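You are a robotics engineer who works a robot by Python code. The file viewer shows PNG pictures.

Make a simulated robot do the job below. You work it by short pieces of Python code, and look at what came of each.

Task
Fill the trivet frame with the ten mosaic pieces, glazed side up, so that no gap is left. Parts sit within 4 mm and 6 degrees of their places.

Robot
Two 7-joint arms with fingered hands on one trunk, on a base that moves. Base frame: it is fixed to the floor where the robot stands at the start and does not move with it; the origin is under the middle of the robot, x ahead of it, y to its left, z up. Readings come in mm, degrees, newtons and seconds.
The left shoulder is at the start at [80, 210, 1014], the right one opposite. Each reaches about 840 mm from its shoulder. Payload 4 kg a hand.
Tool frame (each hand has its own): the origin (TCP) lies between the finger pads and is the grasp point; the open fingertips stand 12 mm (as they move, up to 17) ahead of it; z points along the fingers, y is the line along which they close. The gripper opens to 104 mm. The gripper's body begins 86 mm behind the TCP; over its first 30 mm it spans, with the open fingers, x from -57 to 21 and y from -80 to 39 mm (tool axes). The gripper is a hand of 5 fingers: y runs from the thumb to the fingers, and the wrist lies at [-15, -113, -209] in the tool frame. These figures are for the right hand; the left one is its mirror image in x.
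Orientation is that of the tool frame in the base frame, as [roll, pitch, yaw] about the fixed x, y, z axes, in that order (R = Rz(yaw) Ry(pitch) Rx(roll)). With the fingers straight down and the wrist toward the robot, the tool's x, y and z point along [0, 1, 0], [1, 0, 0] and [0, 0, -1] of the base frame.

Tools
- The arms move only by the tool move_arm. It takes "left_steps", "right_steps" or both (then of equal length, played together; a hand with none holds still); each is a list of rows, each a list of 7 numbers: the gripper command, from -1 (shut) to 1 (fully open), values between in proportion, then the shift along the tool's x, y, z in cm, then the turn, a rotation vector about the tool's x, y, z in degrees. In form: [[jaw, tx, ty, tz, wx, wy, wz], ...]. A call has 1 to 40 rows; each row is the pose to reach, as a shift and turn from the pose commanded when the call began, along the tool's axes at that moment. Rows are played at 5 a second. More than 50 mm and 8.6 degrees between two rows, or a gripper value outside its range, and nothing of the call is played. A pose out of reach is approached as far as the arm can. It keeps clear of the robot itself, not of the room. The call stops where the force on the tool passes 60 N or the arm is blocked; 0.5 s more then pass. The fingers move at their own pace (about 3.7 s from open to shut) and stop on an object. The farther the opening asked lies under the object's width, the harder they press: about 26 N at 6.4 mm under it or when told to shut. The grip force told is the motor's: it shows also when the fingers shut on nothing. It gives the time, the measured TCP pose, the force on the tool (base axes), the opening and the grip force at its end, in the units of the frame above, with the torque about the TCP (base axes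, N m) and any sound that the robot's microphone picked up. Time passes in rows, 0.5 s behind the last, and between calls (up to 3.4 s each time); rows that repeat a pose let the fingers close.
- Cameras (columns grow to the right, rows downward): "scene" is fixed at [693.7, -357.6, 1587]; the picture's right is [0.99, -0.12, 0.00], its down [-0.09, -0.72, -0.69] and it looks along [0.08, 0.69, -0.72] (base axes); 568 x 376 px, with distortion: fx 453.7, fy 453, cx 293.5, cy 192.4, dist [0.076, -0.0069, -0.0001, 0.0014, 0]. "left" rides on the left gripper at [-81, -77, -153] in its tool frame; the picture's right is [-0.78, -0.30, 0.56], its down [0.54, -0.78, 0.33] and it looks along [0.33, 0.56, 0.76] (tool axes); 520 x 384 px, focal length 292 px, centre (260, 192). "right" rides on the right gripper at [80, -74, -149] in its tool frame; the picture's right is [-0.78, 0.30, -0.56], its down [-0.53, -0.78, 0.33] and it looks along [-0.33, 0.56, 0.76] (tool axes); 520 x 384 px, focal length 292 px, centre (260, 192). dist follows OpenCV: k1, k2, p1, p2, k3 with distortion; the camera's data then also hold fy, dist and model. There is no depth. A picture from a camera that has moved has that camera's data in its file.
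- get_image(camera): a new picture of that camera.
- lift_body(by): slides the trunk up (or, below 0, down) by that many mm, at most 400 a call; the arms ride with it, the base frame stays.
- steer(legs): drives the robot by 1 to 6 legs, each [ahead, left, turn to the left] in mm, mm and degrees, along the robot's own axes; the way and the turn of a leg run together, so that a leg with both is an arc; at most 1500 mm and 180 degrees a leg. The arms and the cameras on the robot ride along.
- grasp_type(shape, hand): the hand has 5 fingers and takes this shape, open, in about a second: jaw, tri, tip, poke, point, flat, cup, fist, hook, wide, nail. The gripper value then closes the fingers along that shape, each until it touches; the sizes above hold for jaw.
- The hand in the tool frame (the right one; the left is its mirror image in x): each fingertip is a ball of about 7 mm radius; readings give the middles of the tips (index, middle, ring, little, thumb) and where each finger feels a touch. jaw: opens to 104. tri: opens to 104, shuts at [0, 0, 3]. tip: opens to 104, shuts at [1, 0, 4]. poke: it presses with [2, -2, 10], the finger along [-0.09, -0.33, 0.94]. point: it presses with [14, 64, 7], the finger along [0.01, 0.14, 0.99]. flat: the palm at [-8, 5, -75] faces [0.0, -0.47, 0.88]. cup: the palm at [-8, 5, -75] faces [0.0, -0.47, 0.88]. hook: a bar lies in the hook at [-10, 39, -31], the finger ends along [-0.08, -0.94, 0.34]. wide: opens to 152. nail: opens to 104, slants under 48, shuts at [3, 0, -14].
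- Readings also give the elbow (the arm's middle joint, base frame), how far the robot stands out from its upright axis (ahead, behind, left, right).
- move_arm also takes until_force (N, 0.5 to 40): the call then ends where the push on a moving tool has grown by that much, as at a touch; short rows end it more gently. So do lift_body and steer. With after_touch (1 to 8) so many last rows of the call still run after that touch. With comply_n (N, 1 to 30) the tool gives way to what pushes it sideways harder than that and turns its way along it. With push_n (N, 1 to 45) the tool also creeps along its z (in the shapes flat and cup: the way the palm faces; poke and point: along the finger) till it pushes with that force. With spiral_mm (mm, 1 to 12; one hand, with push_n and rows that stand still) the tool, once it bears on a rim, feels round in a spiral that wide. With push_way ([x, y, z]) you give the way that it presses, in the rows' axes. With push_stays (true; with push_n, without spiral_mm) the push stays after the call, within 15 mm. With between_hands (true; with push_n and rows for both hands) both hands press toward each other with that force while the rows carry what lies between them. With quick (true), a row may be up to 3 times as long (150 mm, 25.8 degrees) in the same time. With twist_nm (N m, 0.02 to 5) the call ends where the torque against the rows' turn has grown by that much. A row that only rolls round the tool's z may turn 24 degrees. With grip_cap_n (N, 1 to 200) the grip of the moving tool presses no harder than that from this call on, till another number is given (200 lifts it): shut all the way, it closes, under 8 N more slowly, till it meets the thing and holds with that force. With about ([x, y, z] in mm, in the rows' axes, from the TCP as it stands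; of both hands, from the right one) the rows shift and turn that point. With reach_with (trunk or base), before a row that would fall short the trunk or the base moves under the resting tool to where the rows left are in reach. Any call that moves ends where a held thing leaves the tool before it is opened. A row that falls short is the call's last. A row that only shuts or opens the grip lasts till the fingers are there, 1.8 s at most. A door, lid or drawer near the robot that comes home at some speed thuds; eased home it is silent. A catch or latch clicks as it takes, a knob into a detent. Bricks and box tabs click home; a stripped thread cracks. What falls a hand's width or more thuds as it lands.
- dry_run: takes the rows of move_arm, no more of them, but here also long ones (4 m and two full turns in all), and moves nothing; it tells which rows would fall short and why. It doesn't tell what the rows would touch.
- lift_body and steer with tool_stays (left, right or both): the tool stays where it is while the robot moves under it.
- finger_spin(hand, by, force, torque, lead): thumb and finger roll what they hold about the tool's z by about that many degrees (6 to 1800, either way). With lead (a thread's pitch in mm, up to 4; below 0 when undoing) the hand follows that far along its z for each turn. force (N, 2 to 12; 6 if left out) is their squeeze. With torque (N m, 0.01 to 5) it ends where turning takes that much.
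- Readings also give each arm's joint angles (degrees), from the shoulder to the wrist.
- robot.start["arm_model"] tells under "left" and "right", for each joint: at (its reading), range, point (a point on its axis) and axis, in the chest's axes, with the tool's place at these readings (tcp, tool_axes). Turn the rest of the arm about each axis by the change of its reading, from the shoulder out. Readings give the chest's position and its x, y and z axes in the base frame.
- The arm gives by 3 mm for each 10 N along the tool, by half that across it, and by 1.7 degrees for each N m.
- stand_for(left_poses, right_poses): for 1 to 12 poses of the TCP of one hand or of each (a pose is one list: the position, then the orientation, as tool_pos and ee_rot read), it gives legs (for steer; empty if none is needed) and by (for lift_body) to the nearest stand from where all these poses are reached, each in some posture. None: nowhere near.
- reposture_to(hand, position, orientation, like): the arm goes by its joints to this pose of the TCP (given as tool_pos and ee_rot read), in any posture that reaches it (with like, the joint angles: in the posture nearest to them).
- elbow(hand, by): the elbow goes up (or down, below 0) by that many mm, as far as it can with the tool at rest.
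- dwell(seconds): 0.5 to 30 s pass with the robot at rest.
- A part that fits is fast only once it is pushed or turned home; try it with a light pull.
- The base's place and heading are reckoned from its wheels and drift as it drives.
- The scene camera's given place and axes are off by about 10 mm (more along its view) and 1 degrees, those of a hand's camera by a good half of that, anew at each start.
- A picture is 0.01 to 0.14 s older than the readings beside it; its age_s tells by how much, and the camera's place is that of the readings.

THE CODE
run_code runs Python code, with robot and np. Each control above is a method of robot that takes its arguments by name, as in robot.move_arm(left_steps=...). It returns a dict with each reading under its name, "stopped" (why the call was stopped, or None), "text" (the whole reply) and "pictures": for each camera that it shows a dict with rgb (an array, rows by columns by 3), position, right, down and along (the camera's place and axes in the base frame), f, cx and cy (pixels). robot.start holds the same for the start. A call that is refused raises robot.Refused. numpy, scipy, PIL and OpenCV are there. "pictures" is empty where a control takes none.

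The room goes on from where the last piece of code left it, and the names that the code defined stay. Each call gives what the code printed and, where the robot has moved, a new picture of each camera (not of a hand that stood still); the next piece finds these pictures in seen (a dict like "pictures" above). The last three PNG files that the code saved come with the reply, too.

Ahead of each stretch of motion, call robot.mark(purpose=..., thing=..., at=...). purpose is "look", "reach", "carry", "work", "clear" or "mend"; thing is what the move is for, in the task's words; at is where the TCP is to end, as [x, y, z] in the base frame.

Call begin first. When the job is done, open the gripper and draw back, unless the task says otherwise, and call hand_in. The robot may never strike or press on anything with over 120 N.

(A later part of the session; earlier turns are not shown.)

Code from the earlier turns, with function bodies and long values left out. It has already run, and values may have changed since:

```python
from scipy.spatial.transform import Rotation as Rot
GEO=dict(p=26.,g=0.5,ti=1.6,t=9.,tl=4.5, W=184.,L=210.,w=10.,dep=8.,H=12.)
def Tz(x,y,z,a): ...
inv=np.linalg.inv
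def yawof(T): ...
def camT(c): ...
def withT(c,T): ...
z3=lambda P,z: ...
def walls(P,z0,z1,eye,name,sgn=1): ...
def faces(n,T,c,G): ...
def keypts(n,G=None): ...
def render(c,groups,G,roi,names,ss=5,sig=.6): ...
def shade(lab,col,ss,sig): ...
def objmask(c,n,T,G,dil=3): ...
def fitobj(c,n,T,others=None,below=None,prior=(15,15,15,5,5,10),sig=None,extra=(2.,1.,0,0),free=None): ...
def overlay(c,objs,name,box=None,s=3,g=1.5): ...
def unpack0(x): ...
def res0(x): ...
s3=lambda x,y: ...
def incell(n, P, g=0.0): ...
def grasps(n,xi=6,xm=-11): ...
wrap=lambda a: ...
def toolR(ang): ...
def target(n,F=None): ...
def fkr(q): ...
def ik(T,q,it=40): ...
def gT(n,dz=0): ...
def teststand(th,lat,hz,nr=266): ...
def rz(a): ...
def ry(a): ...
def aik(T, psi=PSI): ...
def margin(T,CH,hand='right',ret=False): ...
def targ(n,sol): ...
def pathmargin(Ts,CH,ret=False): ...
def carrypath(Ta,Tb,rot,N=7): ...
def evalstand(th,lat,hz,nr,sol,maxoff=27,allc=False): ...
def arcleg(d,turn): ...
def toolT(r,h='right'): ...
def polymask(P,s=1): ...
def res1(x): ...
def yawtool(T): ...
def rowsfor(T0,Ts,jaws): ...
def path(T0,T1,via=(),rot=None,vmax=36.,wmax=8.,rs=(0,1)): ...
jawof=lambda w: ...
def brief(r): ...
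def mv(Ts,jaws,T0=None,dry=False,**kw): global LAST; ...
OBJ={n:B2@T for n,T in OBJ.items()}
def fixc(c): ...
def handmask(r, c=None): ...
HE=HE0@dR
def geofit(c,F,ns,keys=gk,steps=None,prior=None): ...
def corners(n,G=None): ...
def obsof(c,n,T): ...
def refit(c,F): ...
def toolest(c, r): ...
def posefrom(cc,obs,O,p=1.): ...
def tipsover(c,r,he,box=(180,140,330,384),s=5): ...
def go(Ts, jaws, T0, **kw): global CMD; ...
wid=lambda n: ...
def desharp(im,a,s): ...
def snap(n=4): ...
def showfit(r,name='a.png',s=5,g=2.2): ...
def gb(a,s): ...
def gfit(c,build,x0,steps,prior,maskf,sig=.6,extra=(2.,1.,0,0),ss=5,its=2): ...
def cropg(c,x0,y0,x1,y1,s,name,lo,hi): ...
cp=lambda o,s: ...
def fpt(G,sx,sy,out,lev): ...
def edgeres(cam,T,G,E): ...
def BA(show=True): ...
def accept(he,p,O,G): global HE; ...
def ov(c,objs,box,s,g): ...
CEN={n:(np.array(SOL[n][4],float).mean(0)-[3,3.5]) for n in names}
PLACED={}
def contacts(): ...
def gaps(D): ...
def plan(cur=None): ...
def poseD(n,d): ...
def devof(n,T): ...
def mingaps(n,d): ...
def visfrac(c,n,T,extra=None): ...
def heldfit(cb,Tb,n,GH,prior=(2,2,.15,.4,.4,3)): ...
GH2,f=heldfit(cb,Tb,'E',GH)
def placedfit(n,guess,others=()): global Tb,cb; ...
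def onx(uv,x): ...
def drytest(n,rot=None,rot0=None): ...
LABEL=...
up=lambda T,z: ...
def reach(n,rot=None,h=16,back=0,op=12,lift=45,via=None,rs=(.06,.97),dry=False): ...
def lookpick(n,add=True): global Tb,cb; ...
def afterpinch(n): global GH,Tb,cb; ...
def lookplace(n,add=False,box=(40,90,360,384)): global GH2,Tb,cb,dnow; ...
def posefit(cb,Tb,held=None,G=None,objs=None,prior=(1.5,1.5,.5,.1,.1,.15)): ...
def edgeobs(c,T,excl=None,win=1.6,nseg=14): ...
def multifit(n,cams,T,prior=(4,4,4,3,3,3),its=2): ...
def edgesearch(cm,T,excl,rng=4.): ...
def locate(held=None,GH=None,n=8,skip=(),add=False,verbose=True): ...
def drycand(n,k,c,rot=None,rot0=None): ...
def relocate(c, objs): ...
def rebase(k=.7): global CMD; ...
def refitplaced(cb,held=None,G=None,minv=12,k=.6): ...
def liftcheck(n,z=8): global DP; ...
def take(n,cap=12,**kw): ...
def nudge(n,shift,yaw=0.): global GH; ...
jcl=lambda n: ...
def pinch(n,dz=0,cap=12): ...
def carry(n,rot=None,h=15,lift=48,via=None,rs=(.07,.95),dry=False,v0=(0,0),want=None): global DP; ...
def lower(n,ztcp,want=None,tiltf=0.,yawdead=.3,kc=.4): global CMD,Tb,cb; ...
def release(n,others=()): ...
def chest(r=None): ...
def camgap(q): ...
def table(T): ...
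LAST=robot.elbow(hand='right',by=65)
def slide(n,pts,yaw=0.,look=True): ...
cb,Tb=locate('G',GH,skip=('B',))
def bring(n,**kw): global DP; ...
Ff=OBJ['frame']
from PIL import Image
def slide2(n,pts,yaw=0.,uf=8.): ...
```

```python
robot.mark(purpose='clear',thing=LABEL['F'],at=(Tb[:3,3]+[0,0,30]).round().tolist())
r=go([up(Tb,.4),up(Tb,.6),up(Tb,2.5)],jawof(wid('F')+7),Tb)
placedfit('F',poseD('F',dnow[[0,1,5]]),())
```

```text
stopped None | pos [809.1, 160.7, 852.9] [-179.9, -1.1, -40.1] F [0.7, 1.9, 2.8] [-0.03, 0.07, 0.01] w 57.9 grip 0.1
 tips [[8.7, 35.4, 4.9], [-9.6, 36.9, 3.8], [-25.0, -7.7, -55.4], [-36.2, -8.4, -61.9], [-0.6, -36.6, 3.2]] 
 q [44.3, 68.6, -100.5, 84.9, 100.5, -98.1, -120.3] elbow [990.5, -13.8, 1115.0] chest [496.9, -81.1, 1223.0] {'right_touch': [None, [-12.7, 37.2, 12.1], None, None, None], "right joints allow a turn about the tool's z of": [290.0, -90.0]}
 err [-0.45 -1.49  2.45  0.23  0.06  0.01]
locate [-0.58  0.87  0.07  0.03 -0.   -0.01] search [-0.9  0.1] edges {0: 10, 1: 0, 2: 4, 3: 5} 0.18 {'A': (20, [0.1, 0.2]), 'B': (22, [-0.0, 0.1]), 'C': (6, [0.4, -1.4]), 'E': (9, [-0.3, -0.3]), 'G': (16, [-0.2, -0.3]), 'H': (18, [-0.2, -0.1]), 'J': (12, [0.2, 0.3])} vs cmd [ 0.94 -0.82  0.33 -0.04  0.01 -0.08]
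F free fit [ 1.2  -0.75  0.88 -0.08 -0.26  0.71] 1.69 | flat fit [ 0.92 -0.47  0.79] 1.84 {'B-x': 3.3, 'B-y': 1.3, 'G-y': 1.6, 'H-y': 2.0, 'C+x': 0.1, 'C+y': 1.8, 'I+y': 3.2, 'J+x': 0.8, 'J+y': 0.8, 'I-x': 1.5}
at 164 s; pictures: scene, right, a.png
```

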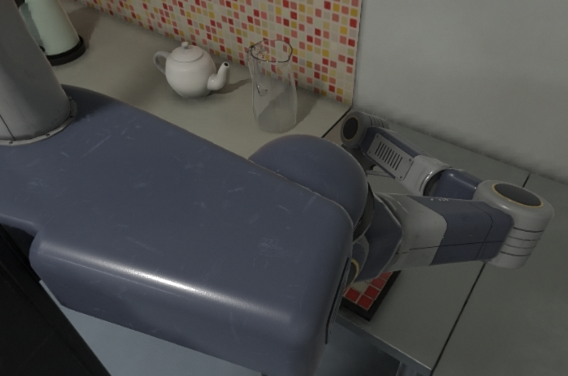

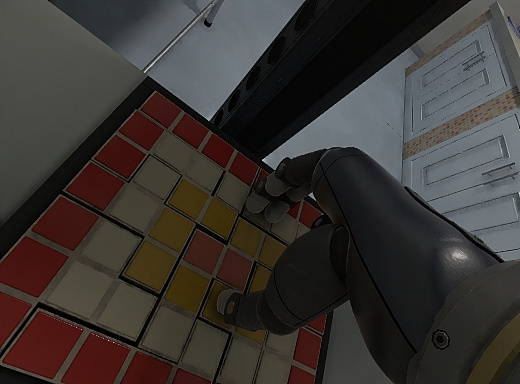

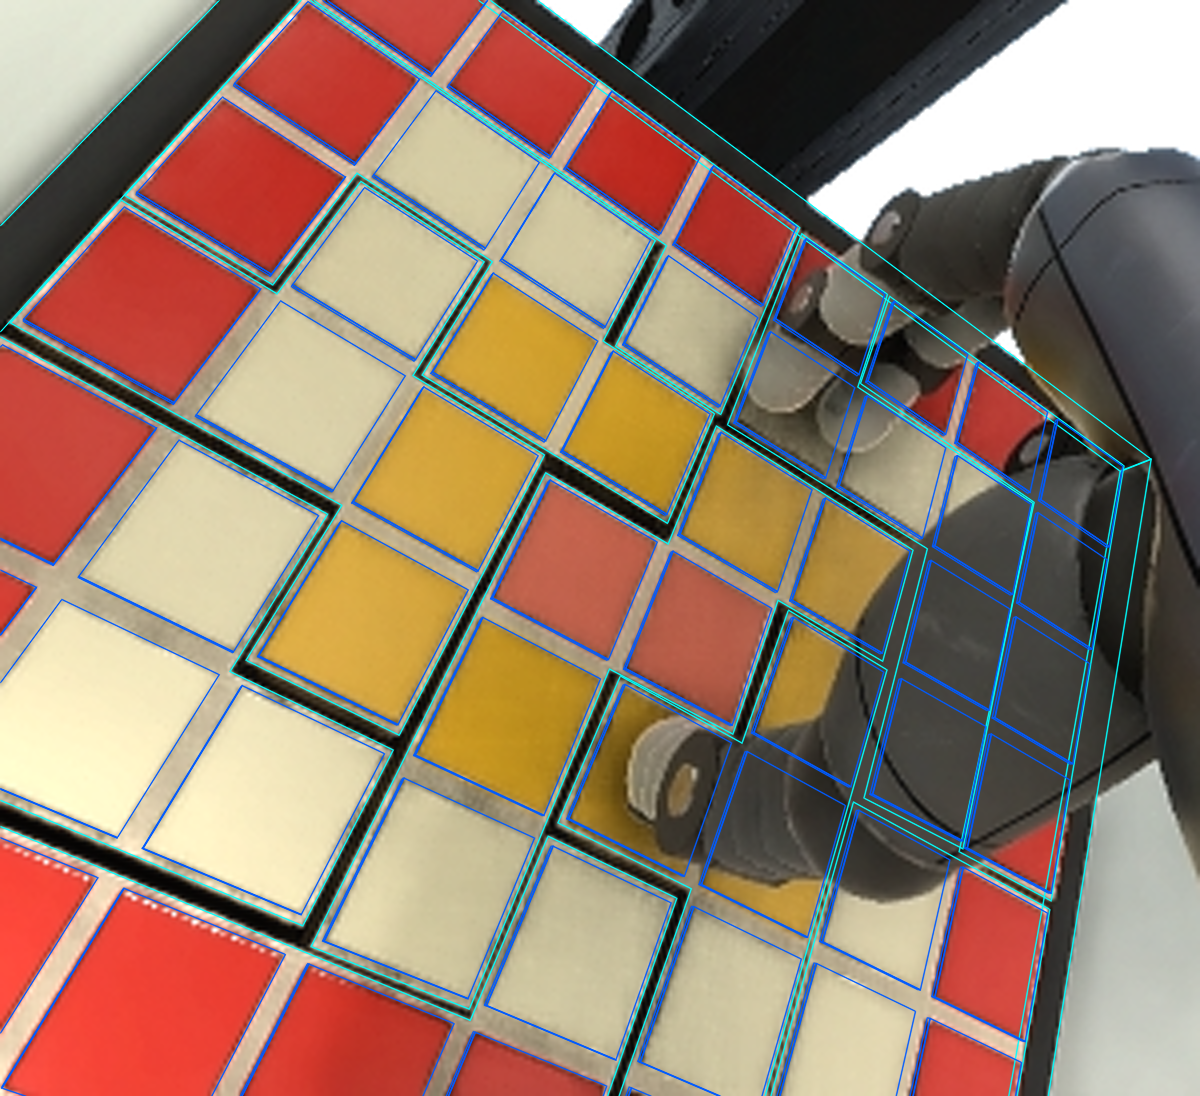

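```python
print(cb.keys())
pts=np.array([(Ff@np.r_[x,y,4,1]) for x in np.linspace(-98,98,15) for y in np.linspace(-111,111,15)])
def vis(T):
    C=inv(T@HE)@pts.T; u=260+292*C[0]/C[2]; v=192+292*C[1]/C[2]
    ok=(u>3)&(u<516)&(v>3)&(v<380); m=np.zeros(len(u),bool)
    m[ok]=~cb['hand'][v[ok].astype(int),u[ok].astype(int)]
    return m.mean()
res=[]
for dz in (80,110,140):
  for dx in range(-100,161,20):
    for dy in range(-160,161,20):
      for rot in (0,-30,-60,-90):
        T=Tb.copy(); T[:3,:3]=Rot.from_euler('z',rot,degrees=True).as_matrix()@T[:3,:3]; T[:3,3]+=Ff[:3,:3]@[dx,dy,dz]
        res.append((vis(T),dx,dy,dz,rot))
res=np.array(res)
for rot in (0,-30,-60,-90):
  for dz in (80,110,140):
    s=res[(res[:,4]==rot)&(res[:,3]==dz)]; sc=s[:,0]-np.hypot(s[:,1],s[:,2])*.0003; print(s[sc.argmax()])
```

```text
dict_keys(['position', 'right', 'down', 'along', 'f', 'cx', 'cy', 'age_s', 'rgb', 'raw', 'sig', 'hand'])
[  0.98 140.    80.    80.     0.  ]
[  1. 140.  80. 110.   0.]
[  1. 120.  60. 140.   0.]
[  0.96 120.    20.    80.   -30.  ]
[  0.99 120.    20.   110.   -30.  ]
[  1. 100.   0. 140. -30.]
[  0.99 160.   -80.    80.   -60.  ]
[  0.99 160.   -80.   110.   -60.  ]
[  0.99  80.   -40.   140.   -60.  ]
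[   1.  100. -140.   80.  -90.]
[   1.  100. -140.  110.  -90.]
[   1.   80. -100.  140.  -90.]
at 164 s; pictures: none, as the robot has not moved
```

```python
CMD=Tb.copy()
T=Tb.copy(); T[:3,:3]=Rot.from_euler('z',-90,degrees=True).as_matrix()@T[:3,:3]; T[:3,3]+=Ff[:3,:3]@[65,-110,155]
print(vis(T),T[:3,3])
Ts=path(CMD,T,via=[CMD[:3,3]+[0,0,80]],rot=-90,rs=(.1,1.))
j0=jawof(LAST['right_width']); jaws=[j0 if t[2,3]<CMD[2,3]+20 else 1. for t in Ts]
r=go(Ts,jaws,CMD.copy(),dry=True)
if r['text'].startswith('every'):
    robot.mark(purpose='clear',thing='trivet frame',at=T[:3,3].round().tolist())
    r=go(Ts,jaws,CMD.copy()); print(camgap(r['right_joint angles']))
```

```text
0.9866666666666667 [ 935.    139.53 1008.23]
14 every row is in reach
right fingertips at the last pose, as now bent (base frame): [[903.0, 154.0, 1004.0], [913.0, 169.0, 1003.0], [958.0, 153.0, 1063.0], [966.0, 161.0, 1069.0], [964.0, 114.0, 1004.0]]
stopped None | pos [936.5, 138.6, 1007.9] [179.6, -0.9, -130.5] F [0.5, 0.7, 0.9] [-0.01, 0.0, 0.02] w 96.3 grip 0.0
 tips [[8.7, 59.7, 2.8], [-9.0, 59.2, 4.0], [-25.0, -7.7, -55.4], [-36.2, -8.4, -61.9], [0.6, -60.3, 0.0]] 
 q [85.8, 79.6, -82.1, 99.0, 114.0, -81.8, -61.5] elbow [989.9, -214.8, 1164.3] chest [496.3, -81.7, 1220.4] {"right joints allow a turn about the tool's z of": [190.0, -140.0]}
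 err [-0.25 -1.74  0.33 -0.48 -0.19  0.41]
92.79927612218974
at 168 s; pictures: scene, right
```

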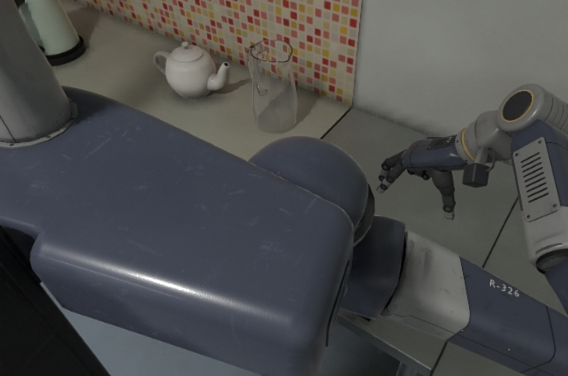

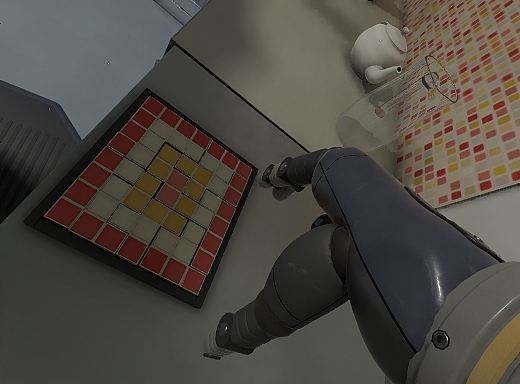

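```python
cb,Tb=locate(n=12)
oth={k:OBJ[k] for k in ['frame']+list(PLACED)}
for m in sorted(PLACED):
    f=fitobj(cb,m,OBJ[m],others=oth,free=[0,1,5],extra=(1,0,0))
    f6=fitobj(cb,m,f['T'],others=oth,prior=(4,4,4,4,4,3),extra=(1,0,0))
    print(m,'earlier',PLACED[m],'now',devof(m,f['T'])[[0,1,5]],round(f['rms'],2),'free',devof(m,f6['T']))
ims=[robot.get_image(camera='right')['pictures']['right']['rgb'].astype(float) for _ in range(12)]
im=np.mean(ims,0); g8=(np.clip(im/130,0,1)**.7*255).astype('uint8')
Image.fromarray(g8[75:320,15:275]).resize((1300,1225),Image.BICUBIC).save('b.png')
import cv2
xs,ys=np.meshgrid(np.arange(110,-110,-.25),np.arange(125,-125,-.25),indexing='ij')
Pw=Ff@np.stack([xs.ravel(),ys.ravel(),np.full(xs.size,4.4),np.ones(xs.size)]); C=inv(Tb@HE)@Pw
u=(cb['cx']+cb['f']*C[0]/C[2]).reshape(xs.shape).astype('f4'); v=(cb['cy']+cb['f']*C[1]/C[2]).reshape(xs.shape).astype('f4')
Image.fromarray(cv2.remap(g8,u,v,cv2.INTER_CUBIC)).save('c.png')
```

```text
locate [ 0.51  0.27 -0.38  0.   -0.07 -0.11] search [-0.1  0.1] edges {0: 0, 1: 13, 2: 11, 3: 14} 0.04 {'A': (20, [0.0, 0.1]), 'B': (24, [-0.1, -0.0]), 'C': (24, [-0.2, -0.1]), 'D': (24, [0.0, -0.1]), 'E': (20, [-0.1, 0.0]), 'F': (24, [-0.0, 0.0]), 'G': (20, [-0.2, -0.1]), 'H': (24, [0.0, -0.1]), 'I': (24, [0.2, 0.2]), 'J': (20, [0.4, 0.2])} vs cmd [ 0.29 -1.6   0.78 -0.4  -0.32  0.18]
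A earlier [-0.31  0.05  0.12] now [-0.28  0.15  0.08] 1.52 free [-0.39  0.37 -0.52  0.4   0.04  0.06]
B earlier [-1.   -1.09  0.05] now [-0.87 -1.01 -0.08] 1.42 free [-0.89 -1.31  0.8   0.07  0.2   0.02]
C earlier [ 0.05  0.5  -0.24] now [ 0.41  0.64 -0.24] 1.6 free [ 0.41  0.48  0.18 -0.32  0.19 -0.19]
D earlier [-0.32 -0.44  0.59] now [-0.27 -0.12  0.91] 1.58 free [-0.3   0.13 -0.18  0.22  0.08  0.96]
E earlier [-0.28  0.21 -0.04] now [-0.15  0.18 -0.16] 1.61 free [-0.32 -0.22  0.54 -0.22  0.32 -0.03]
F earlier [ 0.92 -0.47  0.79] now [ 0.87 -0.25  0.69] 1.7 free [ 1.02 -0.12 -0.34  0.3   0.84  1.02]
G earlier [-1.32 -1.02  0.05] now [-1.1  -0.9  -0.12] 1.53 free [-1.03 -0.6  -0.91  0.92  0.19 -0.07]
H earlier [-0.31 -0.74  0.2 ] now [-0.28 -0.81 -0.08] 1.62 free [-0.38 -1.    0.63  0.38  0.14 -0.02]
I earlier [-0.33  0.85  1.4 ] now [-0.65  1.    0.94] 1.57 free [-0.72  1.28 -0.27  0.45 -0.44  0.75]
J earlier [ 0.9  -0.12 -0.02] now [ 0.84 -0.14 -0.07] 2.01 free [ 0.5  -0.56  0.8  -0.35 -0.35 -0.28]
at 178 s; pictures: b.png, c.png
```

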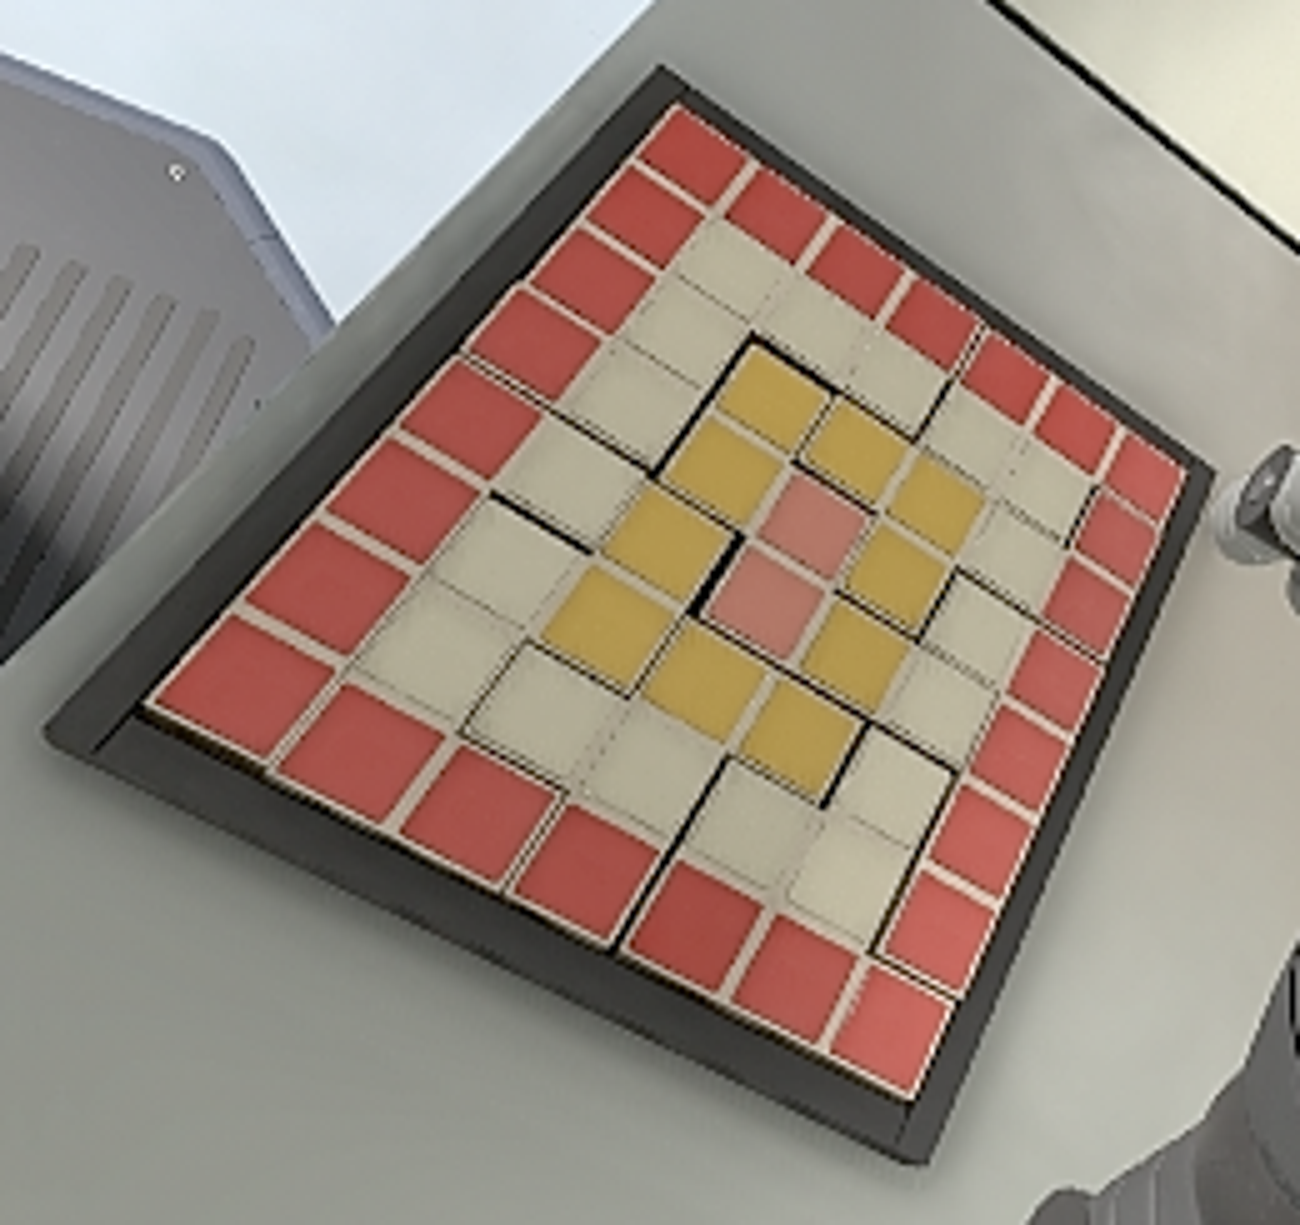

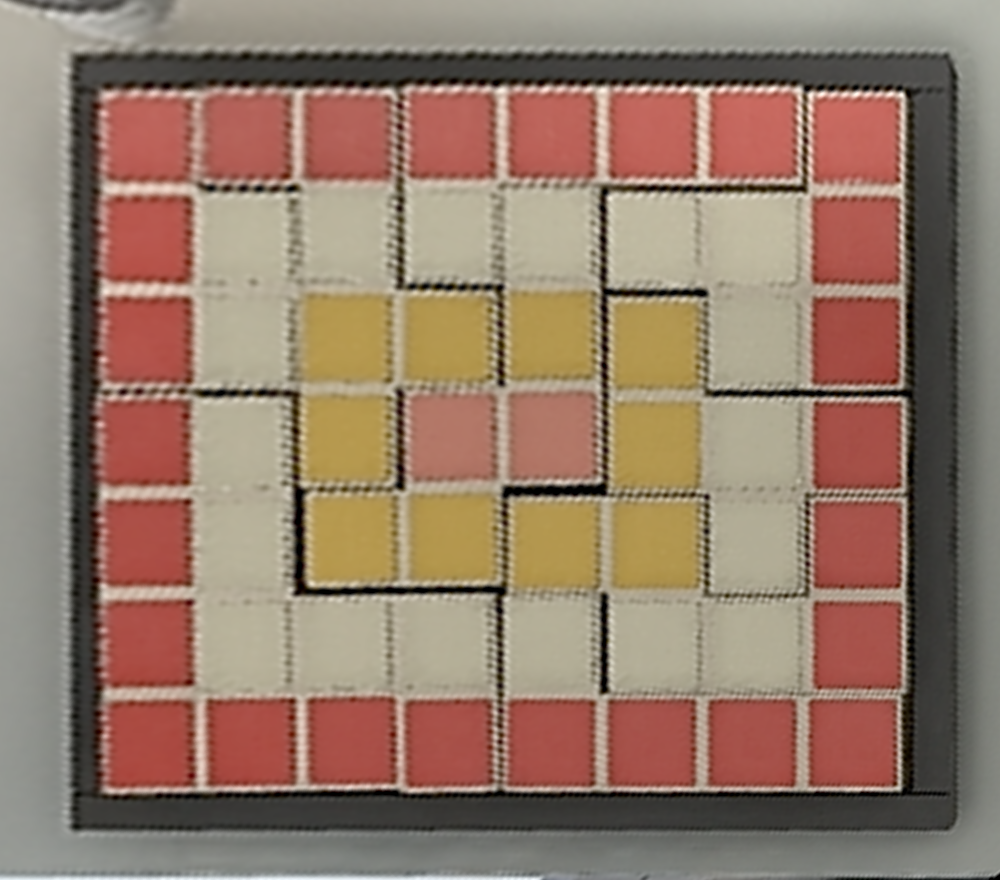

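Request:
hand_in()

```text
Handed in.
```

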